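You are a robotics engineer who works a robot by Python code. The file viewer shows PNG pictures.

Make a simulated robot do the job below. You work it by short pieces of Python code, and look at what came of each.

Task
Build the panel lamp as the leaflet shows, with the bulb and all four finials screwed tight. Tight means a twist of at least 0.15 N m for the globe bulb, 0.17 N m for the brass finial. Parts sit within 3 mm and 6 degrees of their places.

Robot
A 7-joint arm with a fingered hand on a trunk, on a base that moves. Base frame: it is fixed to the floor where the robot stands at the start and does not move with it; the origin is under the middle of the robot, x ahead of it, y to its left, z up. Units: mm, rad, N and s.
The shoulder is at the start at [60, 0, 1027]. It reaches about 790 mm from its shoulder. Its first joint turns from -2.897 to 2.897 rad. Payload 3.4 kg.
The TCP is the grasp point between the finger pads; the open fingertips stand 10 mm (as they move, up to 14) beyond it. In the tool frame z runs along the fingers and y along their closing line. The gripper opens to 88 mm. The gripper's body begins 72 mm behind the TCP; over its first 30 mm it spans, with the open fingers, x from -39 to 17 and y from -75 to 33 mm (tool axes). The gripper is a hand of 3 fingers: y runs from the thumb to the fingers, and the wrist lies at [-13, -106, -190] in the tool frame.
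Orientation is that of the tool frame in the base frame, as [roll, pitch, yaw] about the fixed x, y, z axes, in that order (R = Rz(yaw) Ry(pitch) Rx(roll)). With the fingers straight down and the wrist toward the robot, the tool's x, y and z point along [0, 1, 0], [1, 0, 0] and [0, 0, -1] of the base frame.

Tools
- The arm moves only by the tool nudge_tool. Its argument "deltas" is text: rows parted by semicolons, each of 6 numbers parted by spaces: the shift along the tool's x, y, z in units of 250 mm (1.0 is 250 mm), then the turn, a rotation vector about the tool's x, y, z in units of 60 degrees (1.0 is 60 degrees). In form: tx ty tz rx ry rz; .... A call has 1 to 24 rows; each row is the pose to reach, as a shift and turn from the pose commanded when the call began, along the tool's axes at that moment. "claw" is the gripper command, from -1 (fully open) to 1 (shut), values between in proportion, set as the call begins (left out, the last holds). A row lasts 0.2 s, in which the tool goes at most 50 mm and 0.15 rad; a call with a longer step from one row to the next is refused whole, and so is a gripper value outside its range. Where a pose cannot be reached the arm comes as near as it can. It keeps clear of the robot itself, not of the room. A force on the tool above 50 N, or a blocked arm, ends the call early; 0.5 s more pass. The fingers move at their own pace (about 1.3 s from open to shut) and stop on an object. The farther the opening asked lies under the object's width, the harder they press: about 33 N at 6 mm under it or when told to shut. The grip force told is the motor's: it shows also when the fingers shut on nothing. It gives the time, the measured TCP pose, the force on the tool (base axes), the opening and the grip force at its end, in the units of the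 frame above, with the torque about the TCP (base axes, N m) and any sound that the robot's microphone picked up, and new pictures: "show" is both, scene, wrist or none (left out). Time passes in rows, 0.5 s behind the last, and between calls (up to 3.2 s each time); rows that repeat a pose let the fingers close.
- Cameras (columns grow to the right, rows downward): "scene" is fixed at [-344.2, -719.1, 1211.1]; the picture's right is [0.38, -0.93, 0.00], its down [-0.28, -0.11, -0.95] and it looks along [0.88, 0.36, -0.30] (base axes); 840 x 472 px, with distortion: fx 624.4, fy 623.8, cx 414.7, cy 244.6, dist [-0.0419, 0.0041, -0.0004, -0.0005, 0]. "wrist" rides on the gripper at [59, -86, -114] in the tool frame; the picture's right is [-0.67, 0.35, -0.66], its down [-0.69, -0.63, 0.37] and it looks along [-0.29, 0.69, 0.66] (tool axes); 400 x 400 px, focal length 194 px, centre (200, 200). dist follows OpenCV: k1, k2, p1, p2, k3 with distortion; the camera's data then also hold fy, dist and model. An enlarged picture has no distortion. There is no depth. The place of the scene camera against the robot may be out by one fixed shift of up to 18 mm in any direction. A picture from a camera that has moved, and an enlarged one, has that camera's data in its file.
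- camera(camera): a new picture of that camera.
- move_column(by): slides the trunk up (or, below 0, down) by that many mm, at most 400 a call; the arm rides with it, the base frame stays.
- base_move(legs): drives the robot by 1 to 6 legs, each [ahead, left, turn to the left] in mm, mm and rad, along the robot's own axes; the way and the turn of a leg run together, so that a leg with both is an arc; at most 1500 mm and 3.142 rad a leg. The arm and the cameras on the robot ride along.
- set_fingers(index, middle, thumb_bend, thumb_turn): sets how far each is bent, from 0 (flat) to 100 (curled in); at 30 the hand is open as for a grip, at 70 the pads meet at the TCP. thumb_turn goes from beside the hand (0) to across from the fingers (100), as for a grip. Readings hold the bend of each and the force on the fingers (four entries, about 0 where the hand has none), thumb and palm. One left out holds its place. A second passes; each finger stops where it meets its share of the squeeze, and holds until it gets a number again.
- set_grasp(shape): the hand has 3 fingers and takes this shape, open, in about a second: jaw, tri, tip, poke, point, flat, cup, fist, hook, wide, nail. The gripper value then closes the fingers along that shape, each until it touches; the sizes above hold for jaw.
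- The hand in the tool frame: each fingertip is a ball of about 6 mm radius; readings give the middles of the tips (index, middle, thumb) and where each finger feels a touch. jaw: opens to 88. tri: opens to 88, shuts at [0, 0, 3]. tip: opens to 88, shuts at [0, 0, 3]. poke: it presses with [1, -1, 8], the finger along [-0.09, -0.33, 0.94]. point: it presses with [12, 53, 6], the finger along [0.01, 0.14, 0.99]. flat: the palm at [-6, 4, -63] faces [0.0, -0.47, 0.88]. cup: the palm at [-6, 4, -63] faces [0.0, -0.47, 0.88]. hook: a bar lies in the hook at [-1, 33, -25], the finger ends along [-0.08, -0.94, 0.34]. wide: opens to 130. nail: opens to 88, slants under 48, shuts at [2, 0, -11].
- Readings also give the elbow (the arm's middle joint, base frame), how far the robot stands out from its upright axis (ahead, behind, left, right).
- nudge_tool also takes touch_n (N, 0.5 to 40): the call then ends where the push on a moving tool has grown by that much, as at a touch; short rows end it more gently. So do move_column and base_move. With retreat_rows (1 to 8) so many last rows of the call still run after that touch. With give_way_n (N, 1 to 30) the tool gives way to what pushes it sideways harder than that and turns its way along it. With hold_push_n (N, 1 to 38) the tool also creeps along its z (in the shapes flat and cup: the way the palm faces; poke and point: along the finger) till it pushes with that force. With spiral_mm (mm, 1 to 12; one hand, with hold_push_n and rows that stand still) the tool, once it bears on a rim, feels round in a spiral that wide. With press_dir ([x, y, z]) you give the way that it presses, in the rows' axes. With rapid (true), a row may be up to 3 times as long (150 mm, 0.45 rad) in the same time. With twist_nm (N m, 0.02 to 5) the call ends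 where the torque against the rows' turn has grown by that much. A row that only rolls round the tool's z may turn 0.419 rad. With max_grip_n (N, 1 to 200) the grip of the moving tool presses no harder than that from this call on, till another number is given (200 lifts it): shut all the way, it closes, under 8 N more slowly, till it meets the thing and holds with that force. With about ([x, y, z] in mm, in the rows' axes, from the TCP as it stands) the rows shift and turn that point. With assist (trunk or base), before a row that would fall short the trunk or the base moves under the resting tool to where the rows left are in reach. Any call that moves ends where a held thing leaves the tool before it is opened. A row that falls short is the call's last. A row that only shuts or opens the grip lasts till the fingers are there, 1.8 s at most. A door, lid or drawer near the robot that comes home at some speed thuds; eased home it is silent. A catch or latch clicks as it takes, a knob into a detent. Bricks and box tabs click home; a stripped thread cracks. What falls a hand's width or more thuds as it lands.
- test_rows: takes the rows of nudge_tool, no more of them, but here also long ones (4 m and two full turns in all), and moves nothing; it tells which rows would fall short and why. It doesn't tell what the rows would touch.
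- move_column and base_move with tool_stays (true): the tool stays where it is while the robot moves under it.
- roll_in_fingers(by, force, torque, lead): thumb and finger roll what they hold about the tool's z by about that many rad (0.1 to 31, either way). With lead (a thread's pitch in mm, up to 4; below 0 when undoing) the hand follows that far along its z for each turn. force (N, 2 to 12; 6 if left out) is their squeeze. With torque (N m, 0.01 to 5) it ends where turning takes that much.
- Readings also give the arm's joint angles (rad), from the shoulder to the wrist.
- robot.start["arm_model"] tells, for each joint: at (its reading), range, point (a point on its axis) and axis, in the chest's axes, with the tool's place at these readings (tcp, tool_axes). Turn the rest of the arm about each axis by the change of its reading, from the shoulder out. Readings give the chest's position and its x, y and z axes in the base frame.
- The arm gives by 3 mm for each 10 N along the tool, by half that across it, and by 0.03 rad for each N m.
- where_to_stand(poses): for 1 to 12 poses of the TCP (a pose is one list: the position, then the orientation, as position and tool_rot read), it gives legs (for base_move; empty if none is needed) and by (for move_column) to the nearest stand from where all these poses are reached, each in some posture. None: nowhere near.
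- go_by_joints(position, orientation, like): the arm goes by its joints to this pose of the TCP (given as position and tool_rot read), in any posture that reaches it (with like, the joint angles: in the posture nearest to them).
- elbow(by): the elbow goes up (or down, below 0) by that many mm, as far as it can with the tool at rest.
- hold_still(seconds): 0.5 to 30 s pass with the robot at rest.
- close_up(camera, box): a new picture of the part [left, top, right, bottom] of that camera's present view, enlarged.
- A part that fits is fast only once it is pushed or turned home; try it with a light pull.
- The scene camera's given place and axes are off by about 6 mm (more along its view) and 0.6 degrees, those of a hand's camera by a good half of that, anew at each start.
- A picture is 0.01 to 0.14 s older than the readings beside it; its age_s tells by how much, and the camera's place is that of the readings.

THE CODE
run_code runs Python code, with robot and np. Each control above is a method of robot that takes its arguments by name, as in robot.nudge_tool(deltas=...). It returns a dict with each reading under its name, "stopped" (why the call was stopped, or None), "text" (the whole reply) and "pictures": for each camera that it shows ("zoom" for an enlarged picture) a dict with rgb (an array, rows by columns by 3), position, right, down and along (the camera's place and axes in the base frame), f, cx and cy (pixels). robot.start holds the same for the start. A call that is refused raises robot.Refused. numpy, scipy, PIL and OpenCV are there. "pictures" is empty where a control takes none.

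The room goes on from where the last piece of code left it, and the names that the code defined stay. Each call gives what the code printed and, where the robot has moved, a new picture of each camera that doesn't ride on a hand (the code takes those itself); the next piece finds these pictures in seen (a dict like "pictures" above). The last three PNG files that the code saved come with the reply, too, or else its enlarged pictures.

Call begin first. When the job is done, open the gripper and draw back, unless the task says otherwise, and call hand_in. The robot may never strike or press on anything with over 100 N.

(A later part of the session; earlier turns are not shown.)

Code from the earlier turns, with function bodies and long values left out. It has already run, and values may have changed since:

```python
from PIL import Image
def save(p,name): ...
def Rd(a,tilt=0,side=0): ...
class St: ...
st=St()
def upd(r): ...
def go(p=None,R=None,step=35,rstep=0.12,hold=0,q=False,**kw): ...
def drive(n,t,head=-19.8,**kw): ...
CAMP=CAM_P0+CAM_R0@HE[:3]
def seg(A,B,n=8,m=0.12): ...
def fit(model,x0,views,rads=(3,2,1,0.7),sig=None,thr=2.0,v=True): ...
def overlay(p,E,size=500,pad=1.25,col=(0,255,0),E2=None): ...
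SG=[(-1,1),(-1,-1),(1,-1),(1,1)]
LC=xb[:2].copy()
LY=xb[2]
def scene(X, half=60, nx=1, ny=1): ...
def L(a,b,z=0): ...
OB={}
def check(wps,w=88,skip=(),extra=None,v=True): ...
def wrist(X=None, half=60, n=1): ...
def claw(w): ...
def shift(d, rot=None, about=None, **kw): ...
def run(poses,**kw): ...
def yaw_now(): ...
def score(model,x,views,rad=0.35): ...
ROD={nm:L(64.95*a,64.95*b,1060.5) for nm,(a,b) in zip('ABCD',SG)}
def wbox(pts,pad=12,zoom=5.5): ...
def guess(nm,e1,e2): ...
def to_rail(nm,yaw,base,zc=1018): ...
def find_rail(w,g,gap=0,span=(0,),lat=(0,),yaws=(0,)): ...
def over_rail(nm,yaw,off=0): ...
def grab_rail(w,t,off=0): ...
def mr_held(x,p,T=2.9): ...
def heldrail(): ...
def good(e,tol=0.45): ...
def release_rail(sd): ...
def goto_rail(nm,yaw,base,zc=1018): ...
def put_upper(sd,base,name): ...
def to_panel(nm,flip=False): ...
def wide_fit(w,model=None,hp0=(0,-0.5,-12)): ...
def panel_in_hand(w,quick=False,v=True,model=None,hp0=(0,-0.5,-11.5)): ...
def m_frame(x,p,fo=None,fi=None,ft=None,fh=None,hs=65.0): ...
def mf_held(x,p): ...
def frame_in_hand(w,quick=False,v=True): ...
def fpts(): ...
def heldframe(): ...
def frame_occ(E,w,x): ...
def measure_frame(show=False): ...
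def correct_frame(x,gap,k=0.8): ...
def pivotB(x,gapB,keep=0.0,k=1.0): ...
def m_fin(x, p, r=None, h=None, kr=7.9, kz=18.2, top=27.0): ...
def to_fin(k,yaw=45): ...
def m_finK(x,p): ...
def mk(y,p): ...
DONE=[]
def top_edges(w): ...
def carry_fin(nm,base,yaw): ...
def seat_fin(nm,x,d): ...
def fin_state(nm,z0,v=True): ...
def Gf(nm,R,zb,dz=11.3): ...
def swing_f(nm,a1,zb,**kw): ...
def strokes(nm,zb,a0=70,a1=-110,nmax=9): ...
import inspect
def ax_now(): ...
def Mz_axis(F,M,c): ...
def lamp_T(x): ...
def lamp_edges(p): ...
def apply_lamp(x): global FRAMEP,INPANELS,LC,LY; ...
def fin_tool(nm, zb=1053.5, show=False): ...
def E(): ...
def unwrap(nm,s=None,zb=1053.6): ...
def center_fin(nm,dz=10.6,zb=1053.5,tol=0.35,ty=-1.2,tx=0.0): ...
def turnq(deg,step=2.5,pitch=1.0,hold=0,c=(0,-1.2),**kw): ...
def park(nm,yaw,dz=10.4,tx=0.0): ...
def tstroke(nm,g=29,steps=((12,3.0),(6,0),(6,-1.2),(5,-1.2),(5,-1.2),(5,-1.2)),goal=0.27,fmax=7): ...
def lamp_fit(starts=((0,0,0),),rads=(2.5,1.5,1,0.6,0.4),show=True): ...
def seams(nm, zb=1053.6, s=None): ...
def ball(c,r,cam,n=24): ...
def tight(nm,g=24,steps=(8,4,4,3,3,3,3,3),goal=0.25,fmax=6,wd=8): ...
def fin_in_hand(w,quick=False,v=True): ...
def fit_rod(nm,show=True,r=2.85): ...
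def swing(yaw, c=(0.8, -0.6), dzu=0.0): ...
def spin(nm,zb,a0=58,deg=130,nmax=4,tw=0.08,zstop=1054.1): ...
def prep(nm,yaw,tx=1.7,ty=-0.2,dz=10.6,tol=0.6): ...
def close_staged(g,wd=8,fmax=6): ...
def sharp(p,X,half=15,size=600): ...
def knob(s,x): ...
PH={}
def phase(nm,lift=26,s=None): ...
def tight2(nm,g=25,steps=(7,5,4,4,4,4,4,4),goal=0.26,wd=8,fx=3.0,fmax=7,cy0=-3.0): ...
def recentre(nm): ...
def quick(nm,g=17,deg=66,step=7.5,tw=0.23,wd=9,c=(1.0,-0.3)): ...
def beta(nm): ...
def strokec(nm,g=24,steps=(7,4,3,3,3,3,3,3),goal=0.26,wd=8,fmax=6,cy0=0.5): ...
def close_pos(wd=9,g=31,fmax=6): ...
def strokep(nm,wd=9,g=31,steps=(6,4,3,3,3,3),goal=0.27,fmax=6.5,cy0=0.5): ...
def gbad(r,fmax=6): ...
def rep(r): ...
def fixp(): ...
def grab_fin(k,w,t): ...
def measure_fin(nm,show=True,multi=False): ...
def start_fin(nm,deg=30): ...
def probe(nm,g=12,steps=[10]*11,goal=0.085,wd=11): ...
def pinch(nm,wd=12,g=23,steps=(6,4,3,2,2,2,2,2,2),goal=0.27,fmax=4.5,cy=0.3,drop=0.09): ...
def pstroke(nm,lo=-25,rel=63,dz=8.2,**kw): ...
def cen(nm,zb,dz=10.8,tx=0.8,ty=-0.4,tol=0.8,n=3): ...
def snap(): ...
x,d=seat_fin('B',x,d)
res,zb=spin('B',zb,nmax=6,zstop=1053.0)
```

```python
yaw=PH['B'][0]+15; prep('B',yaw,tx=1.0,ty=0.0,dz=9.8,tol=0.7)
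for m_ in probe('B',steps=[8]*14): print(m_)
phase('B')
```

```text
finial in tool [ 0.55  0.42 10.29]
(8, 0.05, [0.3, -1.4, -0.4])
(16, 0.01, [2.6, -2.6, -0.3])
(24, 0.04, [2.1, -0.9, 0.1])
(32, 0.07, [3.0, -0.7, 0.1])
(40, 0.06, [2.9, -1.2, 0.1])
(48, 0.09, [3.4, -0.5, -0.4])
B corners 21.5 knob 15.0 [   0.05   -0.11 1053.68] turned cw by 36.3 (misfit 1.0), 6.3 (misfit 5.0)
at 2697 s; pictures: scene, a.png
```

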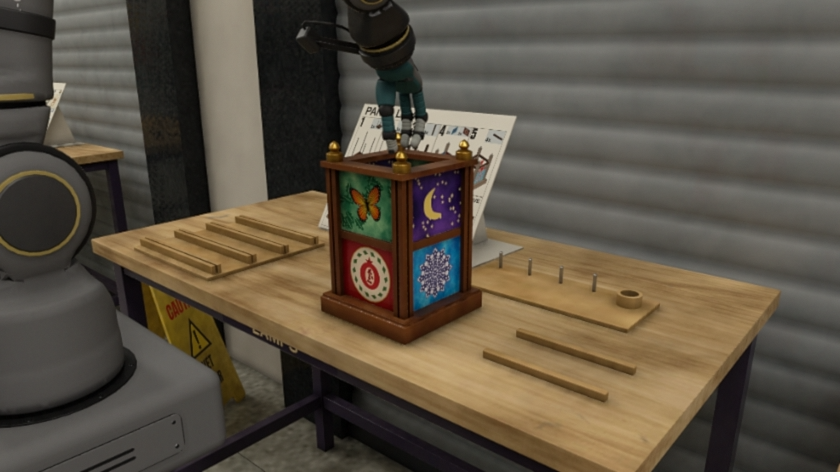

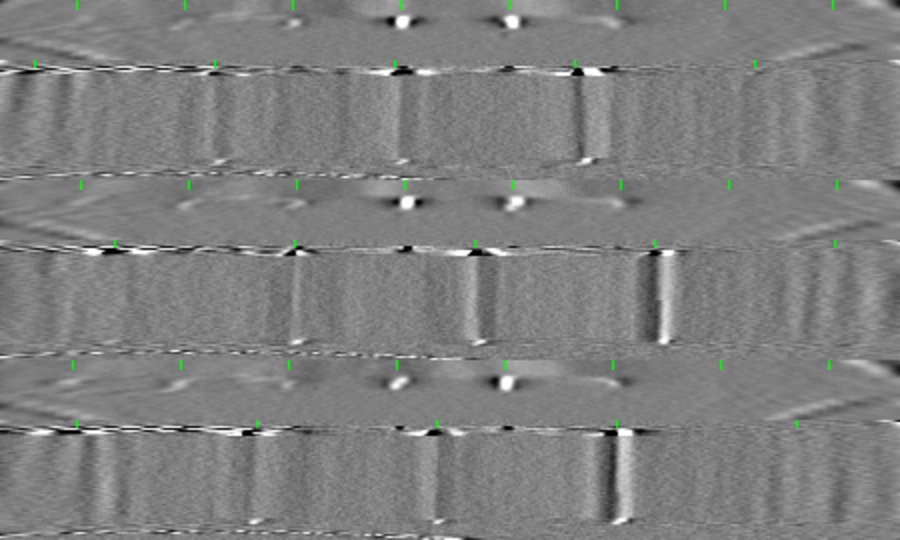

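```python
shift([0,0,22],step=8,q=True); r=upd(robot.set_grasp(shape='tip')); run([(st.p,st.R)]*5,claw=claw(34),max_grip_n=8)
DONE.append('B'); OB['finonB']=np.array([[*ROD['B'][:2],1059,12.5],[*ROD['B'][:2],1072,9]])
ms=pstroke('B',dz=9.3,wd=12.5,g=20.5,steps=(6,4,3,3,3,3,3,3,3))
```

```text
beta 51.5 (0.5) yaw 24.5
finial in tool [ 0.74 -0.05  9.32]
   t 2711.0 yaw 24.5 Ft [-0.1  0.2  0.3] Mz 0.06 w 18.0 g 20.0 ff [18.9, 0.0, 19.5] tips [[1.2, 13.0], [-0.1, -14.8]] dp [0.  0.  0.5]  
   t 2711.9 yaw 18.5 Ft [ 1.1 -1.3  0.5] Mz 0.1 w 17.4 g 21.0 ff [19.4, 0.0, 20.2] tips [[1.2, 13.0], [-0.8, -14.5]] dp [0.3 0.1 0.4]  
   t 2712.6 yaw 14.5 Ft [ 0.6  1.9 -0.6] Mz 0.12 w 17.5 g 20.4 ff [20.4, 0.0, 18.7] tips [[1.2, 13.0], [-0.1, -15.3]] dp [-0.1 -0.1  0.3]  
   t 2713.2 yaw 11.5 Ft [ 1.7 -1.1  0.9] Mz 0.11 w 17.4 g 20.9 ff [19.3, 0.0, 19.9] tips [[1.2, 13.0], [-0.1, -15.3]] dp [-0.2  0.1  0.2]  
   t 2714.0 yaw 8.5 Ft [ 0.5 -0.2  0. ] Mz 0.12 w 17.6 g 20.9 ff [19.4, 0.1, 20.0] tips [[1.2, 13.0], [-1.0, -15.1]] dp [0.  0.  0.2]  
   t 2714.6 yaw 5.5 Ft [ 0.7 -1.8  0.7] Mz 0.08 w 16.9 g 20.4 ff [19.0, 0.1, 20.2] tips [[1.2, 13.0], [-0.4, -15.3]] dp [-0.3  0.3  0. ]  
   t 2715.1 yaw 2.5 Ft [1.  0.9 1.1] Mz 0.14 w 16.9 g 21.0 ff [20.6, 0.1, 20.0] tips [[1.2, 13.0], [-0.4, -15.3]] dp [-0.4  0.1  0.1]  
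   t 2715.6 yaw -0.5 Ft [-0.7  1.   2.2] Mz 0.15 w 16.9 g 20.5 ff [19.8, 0.0, 20.4] tips [[1.2, 13.0], [-0.4, -15.3]] dp [-0.2  0.1  0. ]  
   t 2716.4 yaw -3.5 Ft [-2.7 -0.7  0.2] Mz 0.07 w 17.1 g 20.1 ff [17.7, 0.0, 20.3] tips [[2.9, 13.9], [1.0, -14.4]] dp [-1.4 -0.2  1.7]  
   t 2717.1 yaw -6.5 Ft [-0.2  0.8 -0.6] Mz 0.15 w 16.3 g 19.9 ff [20.1, 0.1, 20.1] tips [[0.7, 14.0], [1.0, -14.4]] dp [-0.5  0.3  0.6]  
[(6.0, 0.1), (10.0, 0.12), (13.0, 0.11), (16.0, 0.12), (19.0, 0.08), (22.0, 0.14), (25.0, 0.15), (28.0, 0.07), (31.0, 0.15)]
B corners 25.1 knob 7.6 [   0.     -0.02 1053.64] turned cw by 26.5 (misfit 1.0), 56.5 (misfit 5.0)
at 2720 s; pictures: scene, a.png
```

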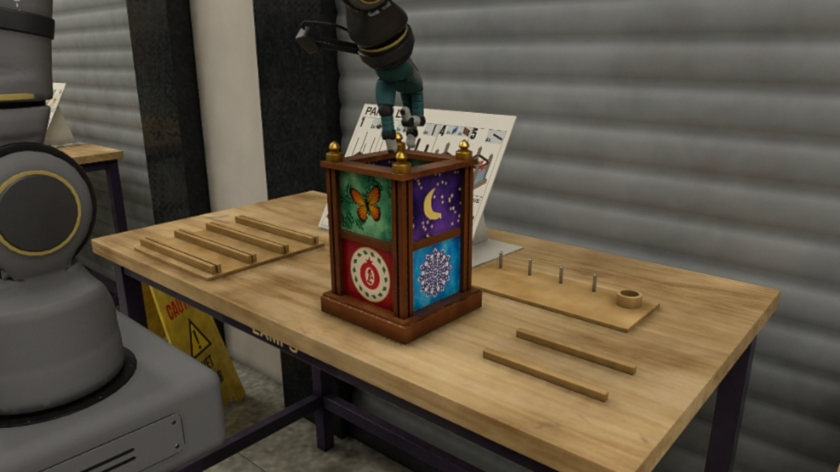

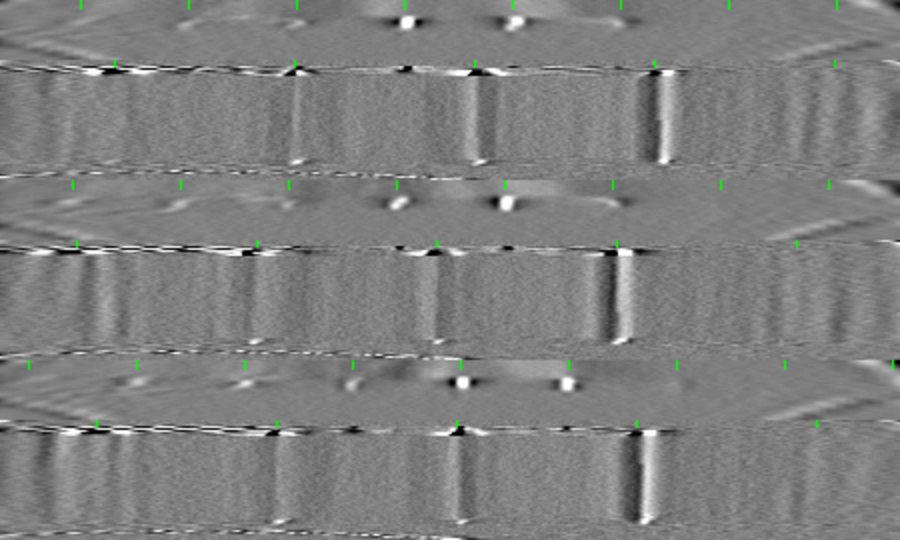

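```python
ms=pstroke('B',dz=9.3,wd=12.5,g=20.5,steps=(6,4,3,3,3,3,2,2,2))
```

```text
beta 25.1 (0.5) yaw -1.9
finial in tool [ 1.05  0.2  10.12]
   t 2727.3 yaw -1.9 Ft [-0.5  0.   0.1] Mz 0.04 w 16.4 g 20.0 ff [20.0, 0.0, 19.1] tips [[0.9, 12.8], [0.2, -15.1]] dp [-1.  -0.5 -0.1]  
   t 2728.1 yaw -7.9 Ft [0.3 0.7 0.3] Mz 0.04 w 16.2 g 20.4 ff [20.2, 0.1, 19.9] tips [[0.9, 12.8], [-1.4, -14.8]] dp [-0.1 -1.1  0.9]  
   t 2728.8 yaw -11.9 Ft [0.7 2.6 0.3] Mz 0.13 w 16.2 g 20.3 ff [22.2, 0.0, 20.1] tips [[2.4, 14.2], [-1.4, -14.8]] dp [-0.4 -1.3  0.9]  
   t 2729.5 yaw -14.9 Ft [1.3 1.6 0.3] Mz 0.17 w 16.1 g 20.8 ff [22.0, 0.1, 20.5] tips [[2.4, 14.2], [-1.4, -15.3]] dp [-0.3 -1.2  0.8]  
   t 2730.0 yaw -17.9 Ft [ 1.6  1.6 -0.1] Mz 0.22 w 16.2 g 19.7 ff [22.0, 0.1, 20.6] tips [[2.4, 14.2], [-0.5, -15.0]] dp [-0.8 -1.   0.8]  
   t 2730.6 yaw -20.9 Ft [ 0.6  2.9 -0.5] Mz 0.17 w 16.2 g 20.7 ff [22.7, 0.0, 20.2] tips [[2.4, 14.2], [0.5, -15.0]] dp [-0.7 -1.1  0.8]  
   t 2731.3 yaw -23.9 Ft [-1.2 -0.  -0.3] Mz 0.21 w 16.3 g 21.1 ff [20.8, 0.0, 21.3] tips [[2.4, 14.2], [0.9, -15.2]] dp [-0.9 -0.7  0.3]  
   t 2731.8 yaw -25.9 Ft [-0.7  2.6  0.3] Mz 0.24 w 16.7 g 20.9 ff [22.8, 0.0, 20.7] tips [[2.4, 14.2], [0.9, -15.2]] dp [-0.8 -1.   0.3]  
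   t 2732.3 yaw -27.9 Ft [-1.3  0.3  0.4] Mz 0.25 w 16.6 g 20.6 ff [21.4, 0.1, 21.4] tips [[2.4, 14.2], [0.9, -15.2]] dp [-0.9 -0.8  0.3]  
   t 2732.8 yaw -29.9 Ft [0.8 2.1 0.4] Mz 0.26 w 16.6 g 20.8 ff [23.1, 0.0, 20.4] tips [[2.4, 14.2], [0.9, -15.2]] dp [-1.  -1.   0.3]  
[(6.0, 0.04), (10.0, 0.13), (13.0, 0.17), (16.0, 0.22), (19.0, 0.17), (22.0, 0.21), (24.0, 0.24), (26.0, 0.25), (28.0, 0.26)]
B corners 7.1 knob 8.6 [  -0.01    0.05 1053.62] turned cw by 18.0 (misfit 1.0), 48.0 (misfit 5.0)
at 2736 s; pictures: scene, a.png
```

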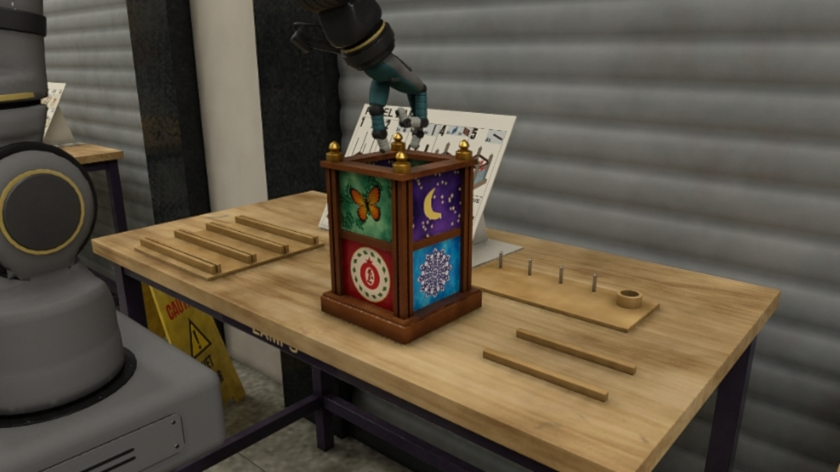

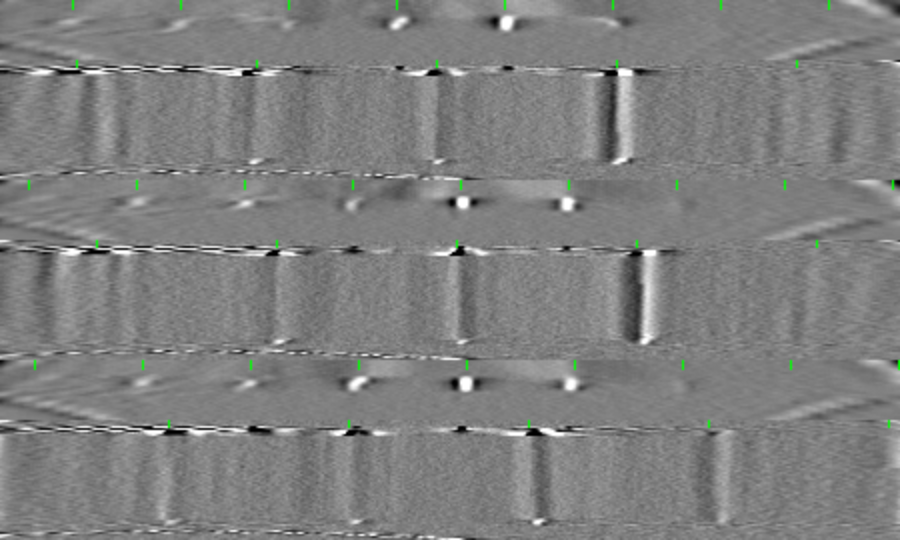

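```python
go(np.r_[st.p[:2],1125],step=10,q=True); fixp()
x=lamp_fit([(0,0,0)],show=False); apply_lamp(x); print(LC,LY)
UW=[]
for nm in 'ACD': phase(nm,0); print('   beta',beta(nm))
```

```text
bookkeeping [-0.1 -1.3  1.2]
[-0.1  -0.02  0.02] score 0.73 med 0.08
[ 466.88 -355.66] -19.90362518072167
A corners 18.9 knob 0.9 [  -0.03    0.03 1053.58] turned cw by 0.2 (misfit 1.0), 30.2 (misfit 5.0)
   beta (np.float64(18.909801235134154), np.float64(0.0))
C corners 17.8 knob 5.0 [  -0.16    0.47 1053.63] turned cw by -1.0 (misfit 0.0), 29.0 (misfit 6.0)
   beta (np.float64(77.79322365237601), np.float64(0.75))
D corners 18.3 knob 11.6 [   0.14   -0.31 1053.6 ] turned cw by -0.1 (misfit 0.2), 59.9 (misfit 5.8)
   beta (np.float64(48.342145597344654), np.float64(0.75))
at 2740 s; pictures: scene, a.png
```

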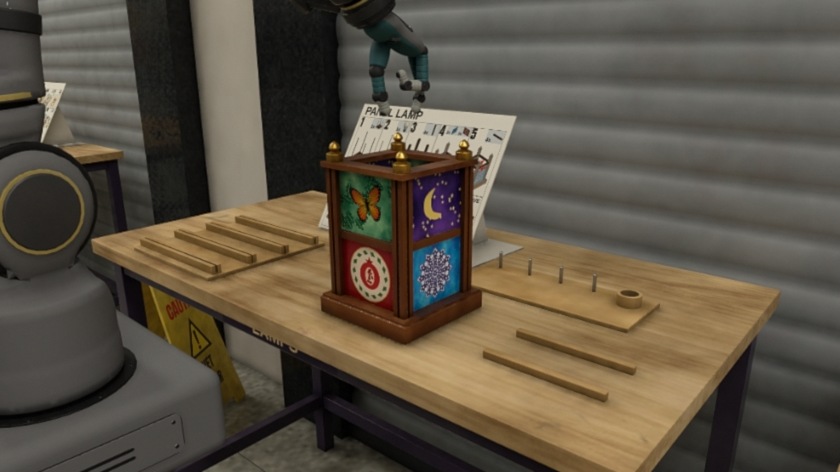

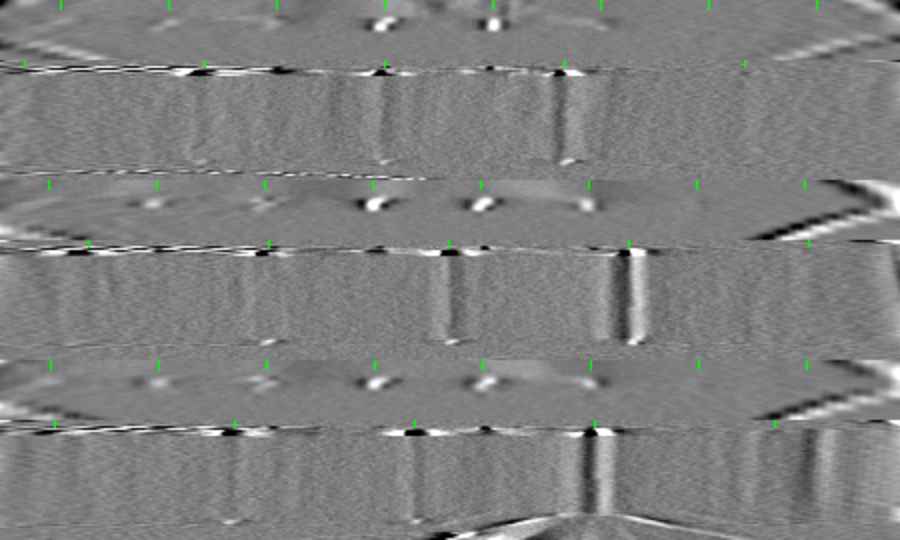

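```python
def proof(nm,wd=12.5,g=20.5,steps=(6,3.5,2,1.5,1.5,1.5,1.5,1.5,1.5),fmax=4.2):
    ms=[]; y0=yaw_now(); st.p0=st.mp.copy()
    for w_,g_ in [(wd+7,8),(wd+3.5,16),(wd,g)]:
        r=run([(st.p,st.R)]*3,claw=claw(w_),max_grip_n=g_)
        if gbad(r,3.5): break
    rep(r)
    if not gbad(r,3.5) and r['grip_width']>15.8:
        for i,dg in enumerate(steps):
            r=turnq(dg,step=3,c=(0.9,0.3)); m=r['moment'][2]; rep(r); ms.append(m); pk=max(ms)
            if gbad(r,fmax) or m>=0.245 or (len(ms)>1 and np.mean(ms[-2:])>=0.215) or (pk>0.13 and m<pk-0.07) or abs((st.R.T@(st.mp-st.p0))[0])>2.3 or r['grip_width']<15.3 or r['gripper_force']<16: break
    r=run([(st.p,st.R)]*2,claw=claw(34)); return ms
def goto_fin(nm,base,yaw):
    go(np.r_[st.p[:2],1128],Rd(10),step=15,q=True); drive(*base); R=Rd(yaw); st.off=np.zeros(3)
    assert check([(Gf(nm,R,1053.5)+[0,0,60],R),(Gf(nm,R,1053.5)+[0,0,14],R)],34,('finon'+nm,'rod'+nm,'frame','P'+nm))
    go(Gf(nm,R,1053.5)+[0,0,60],R,step=20,q=True); go(Gf(nm,R,1053.5)+[0,0,30],R,step=8,q=True,hold=2)
    t,sc,w,xx=fin_tool(nm); assert sc>0.5 and np.linalg.norm(t[:2])<4; st.off=np.r_[xx[:2]-ROD[nm][:2],0.4]
yaw=beta('D')[0]+63-90; goto_fin('D',(115,-100),yaw)
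prep('D',yaw,tx=0.9,ty=0.2,dz=9.2,tol=0.5); print(proof('D')); phase('D')
```

```text
t 2742.9 p [538.0, -319.3, 1127.5] yaw 10.2 z [-0.002, 0.004, -1.0] F [0.4, -1.5, -0.7] M [-0.04, -0.02, 0.0] w 35.8 g 0.2 stop None
base [ 116.12 -102.  ] -19.92631722140282 1089.9 [77.5, -135.4, -0.346]
[ 550. -315. 1125.] {'hand': (72.0, 'in_left_up'), 'arm': (195.4, 'finonB')} ikerr 0.0 [-0.07  0.17 -0.33  1.61  0.67  1.07 -1.21]
[ 550. -315. 1079.] {'hand': (27.5, 'in_left_up'), 'arm': (152.6, 'finonB')} ikerr 0.3 [-0.06  0.19 -0.32  1.72  0.73  0.96 -1.31]
  finial in tool [-0.45  1.16 40.26] score 0.69 world off [0.59 0.74 0.  ]
finial in tool [0.8  0.15 9.75]
   t 2755.5 yaw 21.3 Ft [-0.7  2.2 -0.2] Mz 0.03 w 17.9 g 20.3 ff [19.0, 0.0, 17.1] tips [[0.4, 14.1], [0.6, -14.4]] dp [ 0.5 -0.2  1. ]  
   t 2756.3 yaw 15.3 Ft [-0.1  3.2  2.8] Mz 0.03 w 17.9 g 20.1 ff [19.4, 0.0, 17.8] tips [[0.8, 14.2], [-2.0, -13.5]] dp [ 0.9 -0.4  0.7]  
   t 2756.9 yaw 11.8 Ft [ 0.3  2.5 -0.7] Mz 0.12 w 17.9 g 20.0 ff [20.2, 0.0, 18.0] tips [[0.8, 14.2], [-2.8, -13.5]] dp [ 1.9  0.8 -0.3]  
   t 2757.6 yaw 9.8 Ft [0.7 2.  0.6] Mz 0.16 w 16.9 g 20.7 ff [21.5, 0.0, 19.2] tips [[0.8, 14.2], [-2.3, -13.8]] dp [ 1.8  0.9 -0.4]  
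   t 2758.1 yaw 8.3 Ft [ 1.5  2.2 -0.1] Mz 0.21 w 16.3 g 20.5 ff [21.8, 0.0, 20.0] tips [[0.8, 14.2], [-2.3, -13.8]] dp [ 1.9  1.  -0.4]  
   t 2758.7 yaw 6.8 Ft [ 1.6  2.2 -0.6] Mz 0.21 w 16.3 g 20.6 ff [22.4, 0.0, 20.7] tips [[0.8, 14.2], [-2.3, -15.8]] dp [ 1.8  0.9 -0.5]  
   t 2759.3 yaw 5.3 Ft [1.3 1.1 0.2] Mz 0.22 w 16.3 g 20.7 ff [22.7, 0.1, 21.1] tips [[0.8, 14.2], [-2.3, -15.8]] dp [ 1.8  1.  -0.5]  
[0.03, 0.12, 0.16, 0.21, 0.21, 0.22]
D corners 18.3 knob 11.6 [   0.14   -0.29 1053.58] turned cw by -0.0 (misfit 0.0), 30.0 (misfit 6.0)
at 2763 s; pictures: scene, a.png
```

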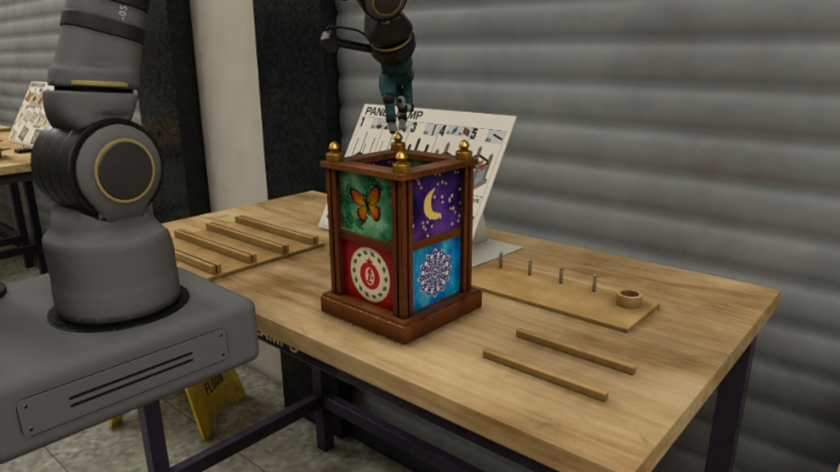

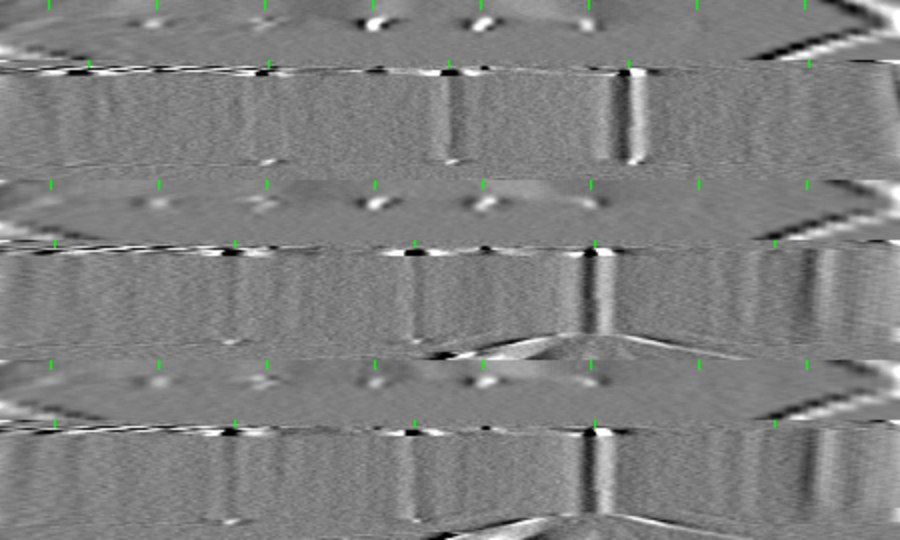

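```python
yaw=beta('C')[0]+63-90; goto_fin('C',(125,-220),yaw)
prep('C',yaw,tx=1.0,ty=0.2,dz=9.2,tol=0.5); print(proof('C')); phase('C')
```

```text
t 2765.7 p [518.9, -425.0, 1128.7] yaw 9.8 z [0.001, -0.001, -1.0] F [1.0, 0.0, 0.0] M [0.0, -0.05, -0.01] w 33.9 g 0.3 stop None
base [ 123.38 -216.93] -19.980657283239676 1089.7 [43.2, -249.6, -0.351]
[ 507. -438. 1125.] {'hand': (69.9, 'in_back_up'), 'arm': (198.7, 'finonB')} ikerr 0.0 [ 0.08  0.37 -0.29  1.34  0.75  1.48 -1.67]
[ 507. -438. 1079.] {'hand': (24.0, 'in_back_up'), 'arm': (174.3, 'finonB')} ikerr 0.2 [ 0.08  0.39 -0.28  1.46  0.77  1.37 -1.76]
  finial in tool [ 0.54  1.69 41.08] score 0.68 world off [2.18 1.19 0.25]
finial in tool [0.64 0.33 9.02]
   t 2780.1 yaw 50.8 Ft [-2.2 -0.4  0.1] Mz -0.07 w 16.4 g 17.2 ff [15.5, 0.1, 16.6] tips [[4.2, 13.4], [0.3, -14.1]] dp [0.1 0.2 0.4]  
   t 2781.1 yaw 44.8 Ft [10.1  2.5  0. ] Mz 0.03 w 15.8 g 20.4 ff [9.7, 0.1, 4.2] tips [[4.5, 8.6], [1.8, -7.0]] dp [ 3.8  1.8 -0.5]  
[0.03]
C corners 17.8 knob 5.8 [  -0.16    0.47 1053.61] turned cw by -0.0 (misfit 0.8), 30.0 (misfit 5.2)
at 2784 s; pictures: scene, a.png
```

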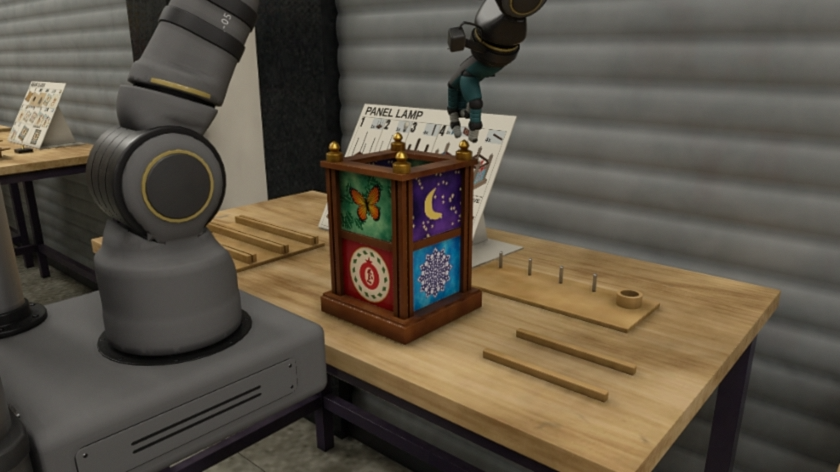

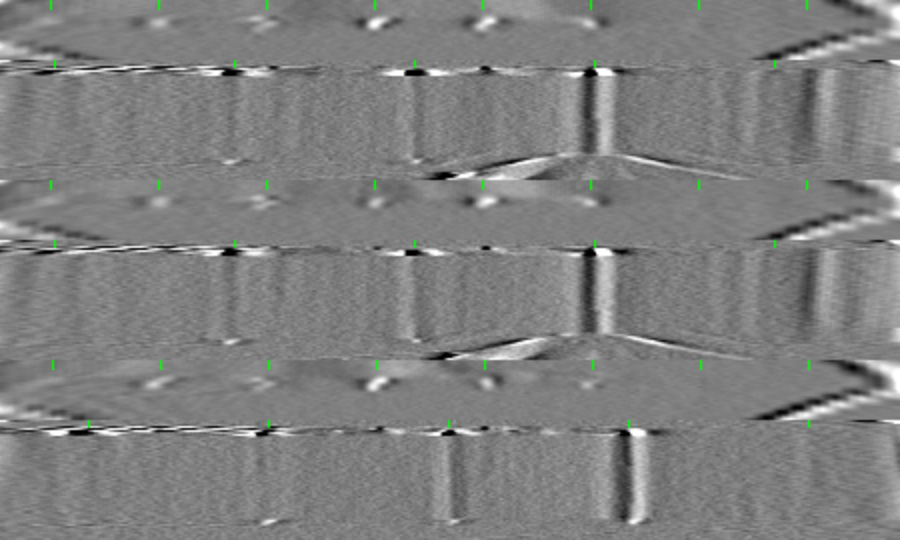

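```python
yaw=beta('C')[0]+63-180; print(yaw)
prep('C',yaw,tx=1.0,ty=0.2,dz=9.2,tol=0.5)
exec(inspect.getsource(proof).replace("r['grip_width']>15.8:","r['grip_width']>15.8 and abs(r['fingertips'][0][0])<2.6 and r['moment'][2]>-0.04 and r['gripper_force']>18.5:"))
print(proof('C')); phase('C')
```

```text
-39.20666310211391
finial in tool [1.06 0.02 8.7 ]
   t 2795.2 yaw -39.2 Ft [-2.1  2.8  0.7] Mz -0.08 w 16.5 g 17.0 ff [14.6, 0.0, 12.8] tips [[5.2, 11.8], [0.1, -11.2]] dp [-1.2  0.3  1.2]  
[]
C corners 17.0 knob 9.5 [   0.3    -0.87 1054.04] turned cw by 30.8 (misfit 1.5), 0.8 (misfit 4.5)
at 2798 s; pictures: scene, a.png
```

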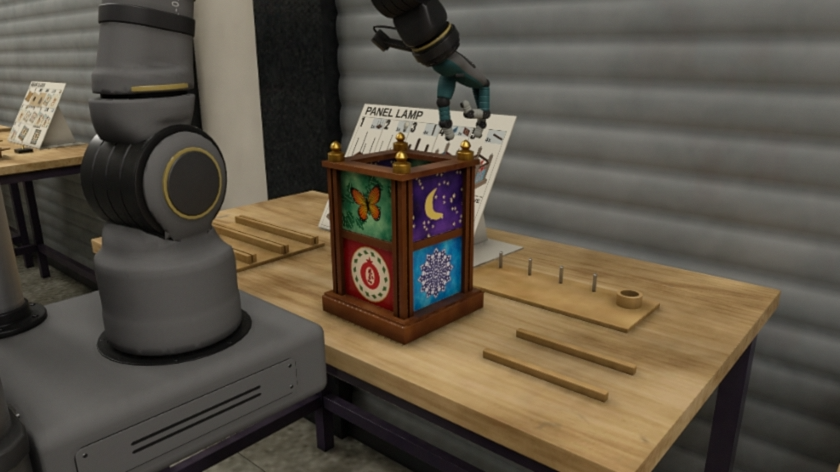

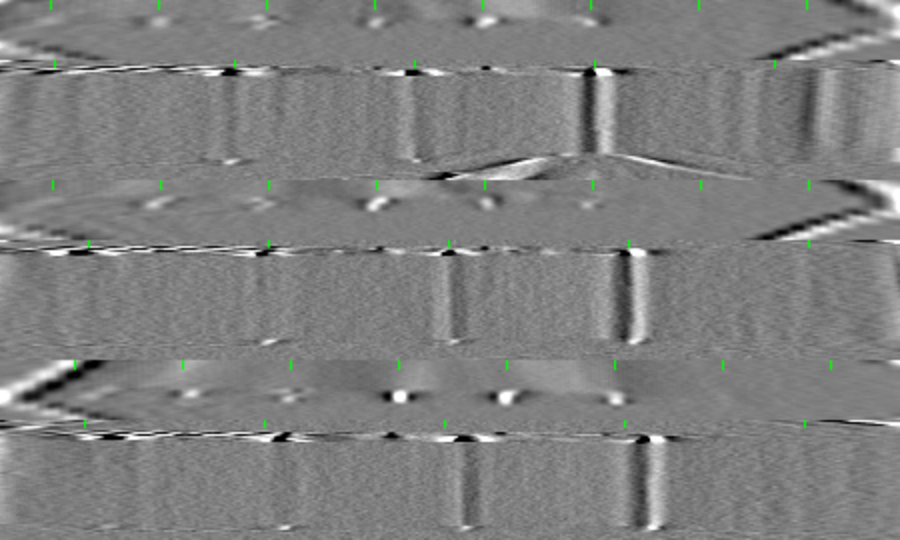

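```python
go(np.r_[st.p[:2],1128],step=10,q=True)
x=lamp_fit([(0,-2,0),(1,-2,-1),(0,-1,-1),(1,-1,-0.5)],show=False); apply_lamp(x); print(LC,LY,'from start',LC-np.array([456.86,-342.11]),LY+5.54)
UW=[]
PH['C']=(17.5,5.2)
for nm in 'ABCD':
    PH[nm]=(PH[nm][0]+x[2],PH[nm][1]+x[2]); phase(nm,0)
s=scene(L(0,0,955),(150,145),3,3); save(s,'b.png'); print(s['rgb'].shape)
im=Image.open('b.png'); im.thumbnail((1100,1100)); im.save('b.png')
```

```text
[ 0.63 -1.83 -1.17] score 0.73 med 0.09
[ 0.65 -1.82 -1.17] score 0.73 med 0.09
[ 0.64 -1.82 -1.17] score 0.73 med 0.09
[ 0.66 -1.82 -1.17] score 0.73 med 0.09
[ 467.52 -357.48] -21.07321096027546 from start [ 10.66 -15.37] -15.533210960275461
A corners 17.8 knob 17.8 [  -0.07    0.1  1053.59] turned cw by -0.0 (misfit 0.0), 30.0 (misfit 6.0)
B corners 6.8 knob 6.8 [  -0.02    0.07 1053.67] turned cw by -0.9 (misfit 1.5), 59.1 (misfit 4.5)
C corners 16.7 knob 3.7 [  -0.16    0.48 1053.68] turned cw by -0.3 (misfit 0.7), 59.7 (misfit 5.3)
D corners 17.1 knob 10.4 [   0.12   -0.27 1053.63] turned cw by 0.1 (misfit 0.0), -29.9 (misfit 6.0)
(1396, 1793, 3)
at 2800 s; pictures: scene, a.png, b.png
```

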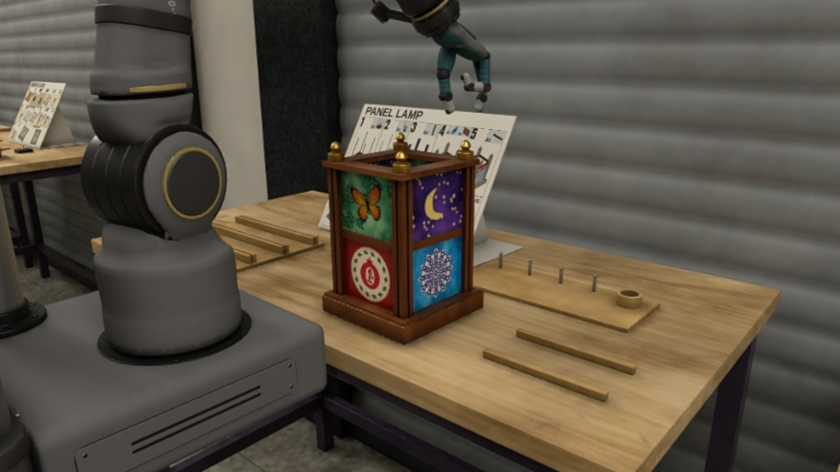

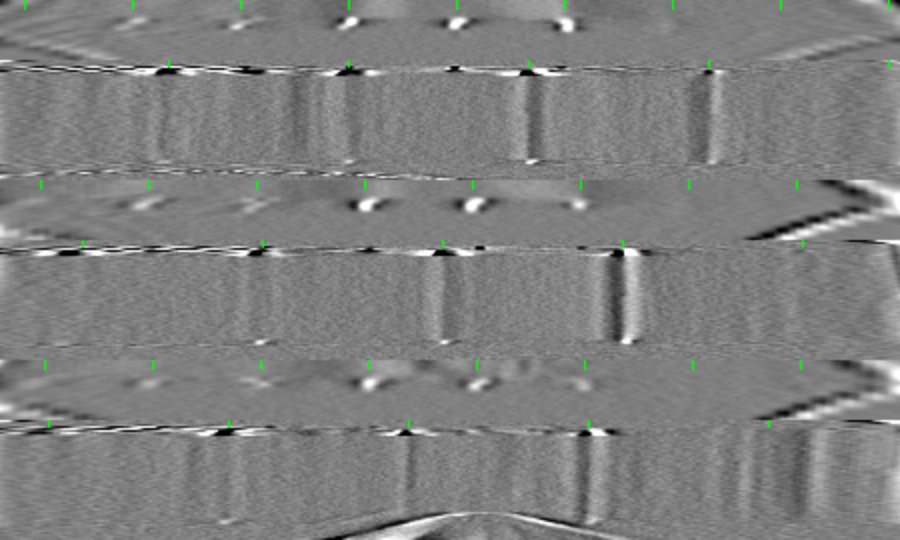

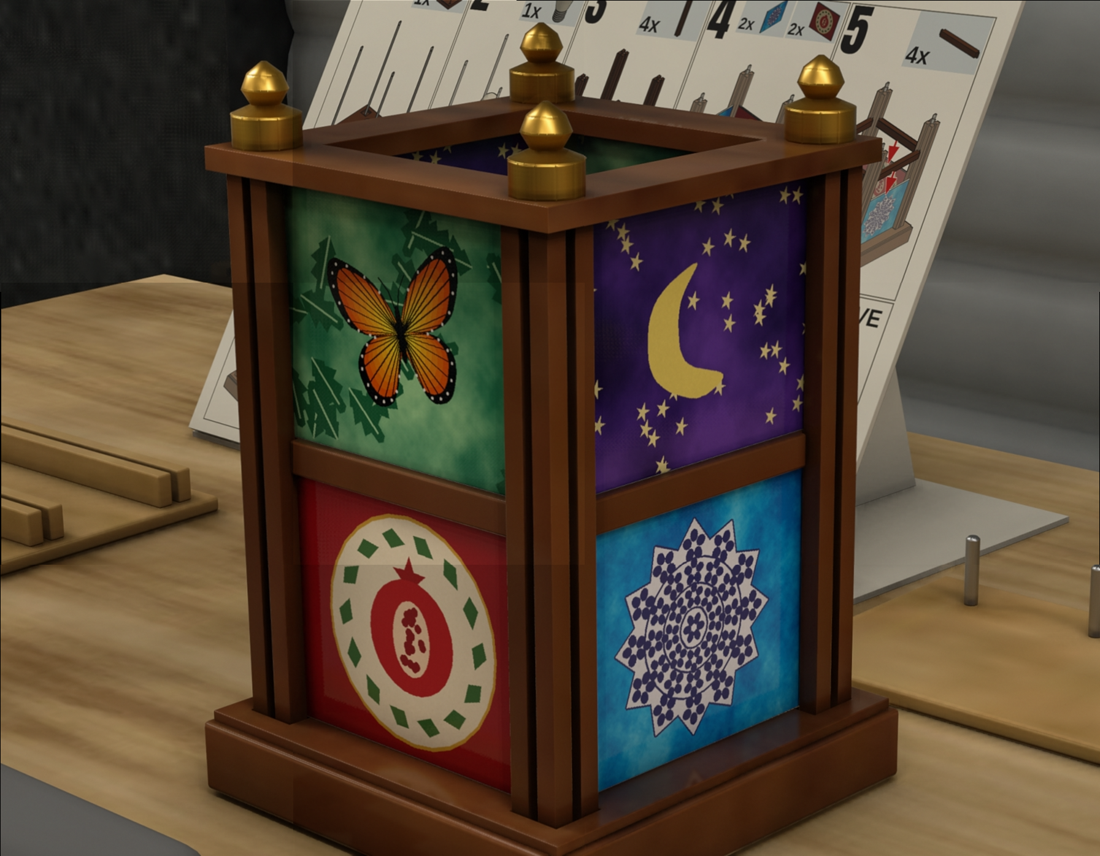

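```python
LC0=np.array([456.86,-342.11]); LY0=-5.54
s=scene(L(0,0,840),(145,60),3,1)
def m_blk(x,p):
    h,z1=x; P=lambda a,b,z:L(a*h,b*h,z)
    return np.vstack([seg(P(-1,1,z1),P(-1,-1,z1),14,0.05),seg(P(-1,-1,z1),P(1,-1,z1),14,0.05),seg(P(-1,1,824),P(-1,1,z1-2),6,0.05),seg(P(1,-1,824),P(1,-1,z1-2),6,0.05),seg(P(-1,-1,824),P(-1,-1,z1-2),6,0.05)])
for h0 in (84,87,90):
    xb=fit(m_blk,[h0,847],[s],(3,2,1,0.6),[4,4],v=False); print(xb,'score %.2f'%score(m_blk,xb,[s]))
save({'rgb':overlay(s,m_blk(xb,s),900,1.0)},'a.png')
go(st.p+[0,0,20],Rd(0),step=10,q=True); fixp()
r=upd(robot.set_grasp(shape='point')); print(r['fingertips'],r['bend'])
s2=scene(st.mp+[0,0,60],(130,100)); save(s2,'b.png')
```

```text
[ 81.96 846.15] score 0.41
[ 86.6  849.19] score 0.53
[ 90.28 850.1 ] score 0.41
bookkeeping [ 0.2 -1.4 -0.4]
[[11.5, 56.0, -1.0], [-7.5, -5.4, -44.8], [15.3, 28.7, -22.7]] [26.0, 98.0, 98.0, 60.0]
at 2805 s; pictures: scene, a.png, b.png
```

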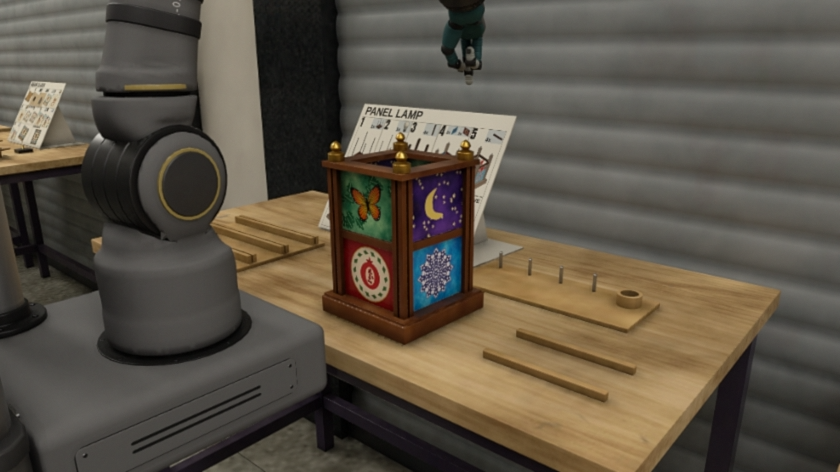

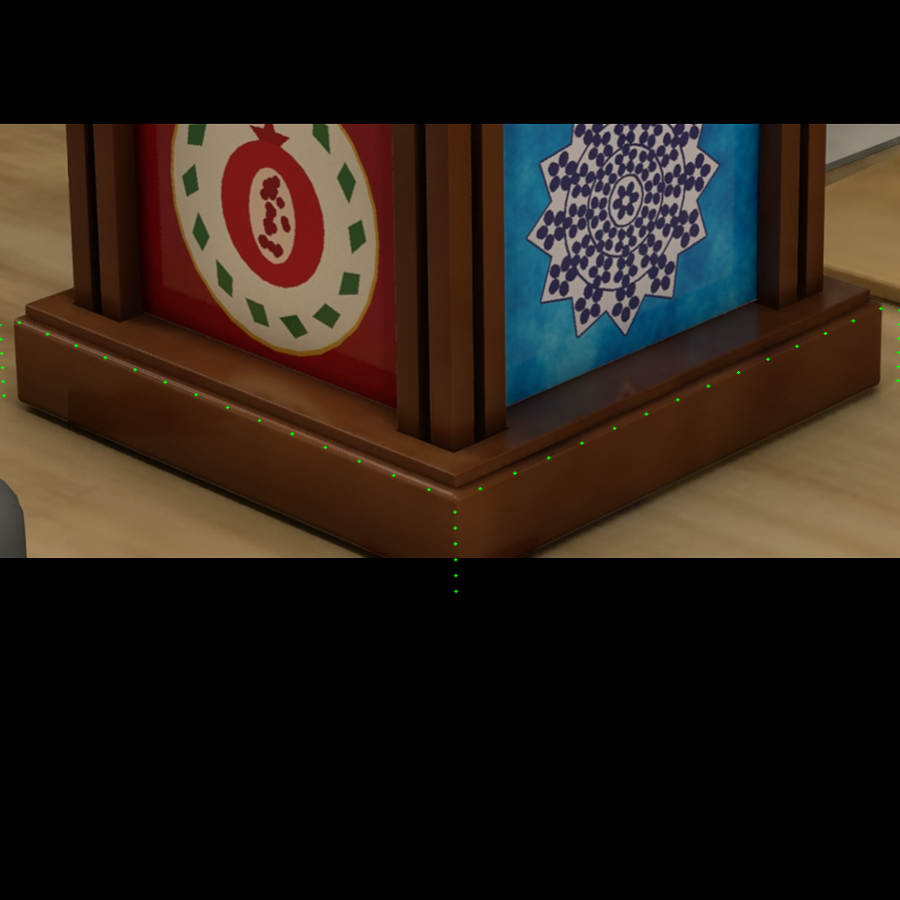

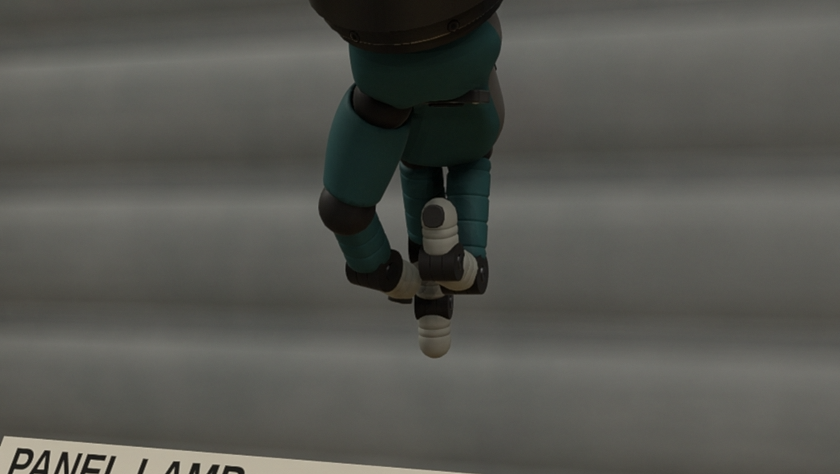

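```python
r=upd(robot.set_grasp(shape='jaw')); run([(st.p,st.R)]*2,claw=-1,max_grip_n=200)
def look_from(cam,target,yaw):
    # tool pose whose wrist camera stands at cam, hand upright at this yaw
    R=Rd(yaw); return np.array(cam,float)-R@CAMP,R
p_,R_=look_from(L(-25,10,1290),None,-20); print(p_)
assert check([(p_,R_)],88)
go(p_,R_,step=20,q=True,hold=2)
w=wbox([L(90*a,90*b,1053) for a,b in SG]+[L(0,0,850)],6,3); save(w,'a.png'); print(w['rgb'].shape)
im=Image.open('a.png'); im.thumbnail((900,900)); im.save('a.png')
w=wrist(None,n=3); save(w,'b.png'); im=Image.open('b.png'); im.thumbnail((1000,1000)); im.save('b.png')
```

```text
[ 505.84 -424.14 1178.63]
[ 506. -424. 1179.] {'hand': (84.3, 'finonC'), 'arm': (206.6, 'table')} ikerr 0.0 [-0.2  -0.06 -0.25  1.69  0.02  0.87 -0.07]
(792, 792, 3)
at 2810 s; pictures: scene, a.png, b.png
```

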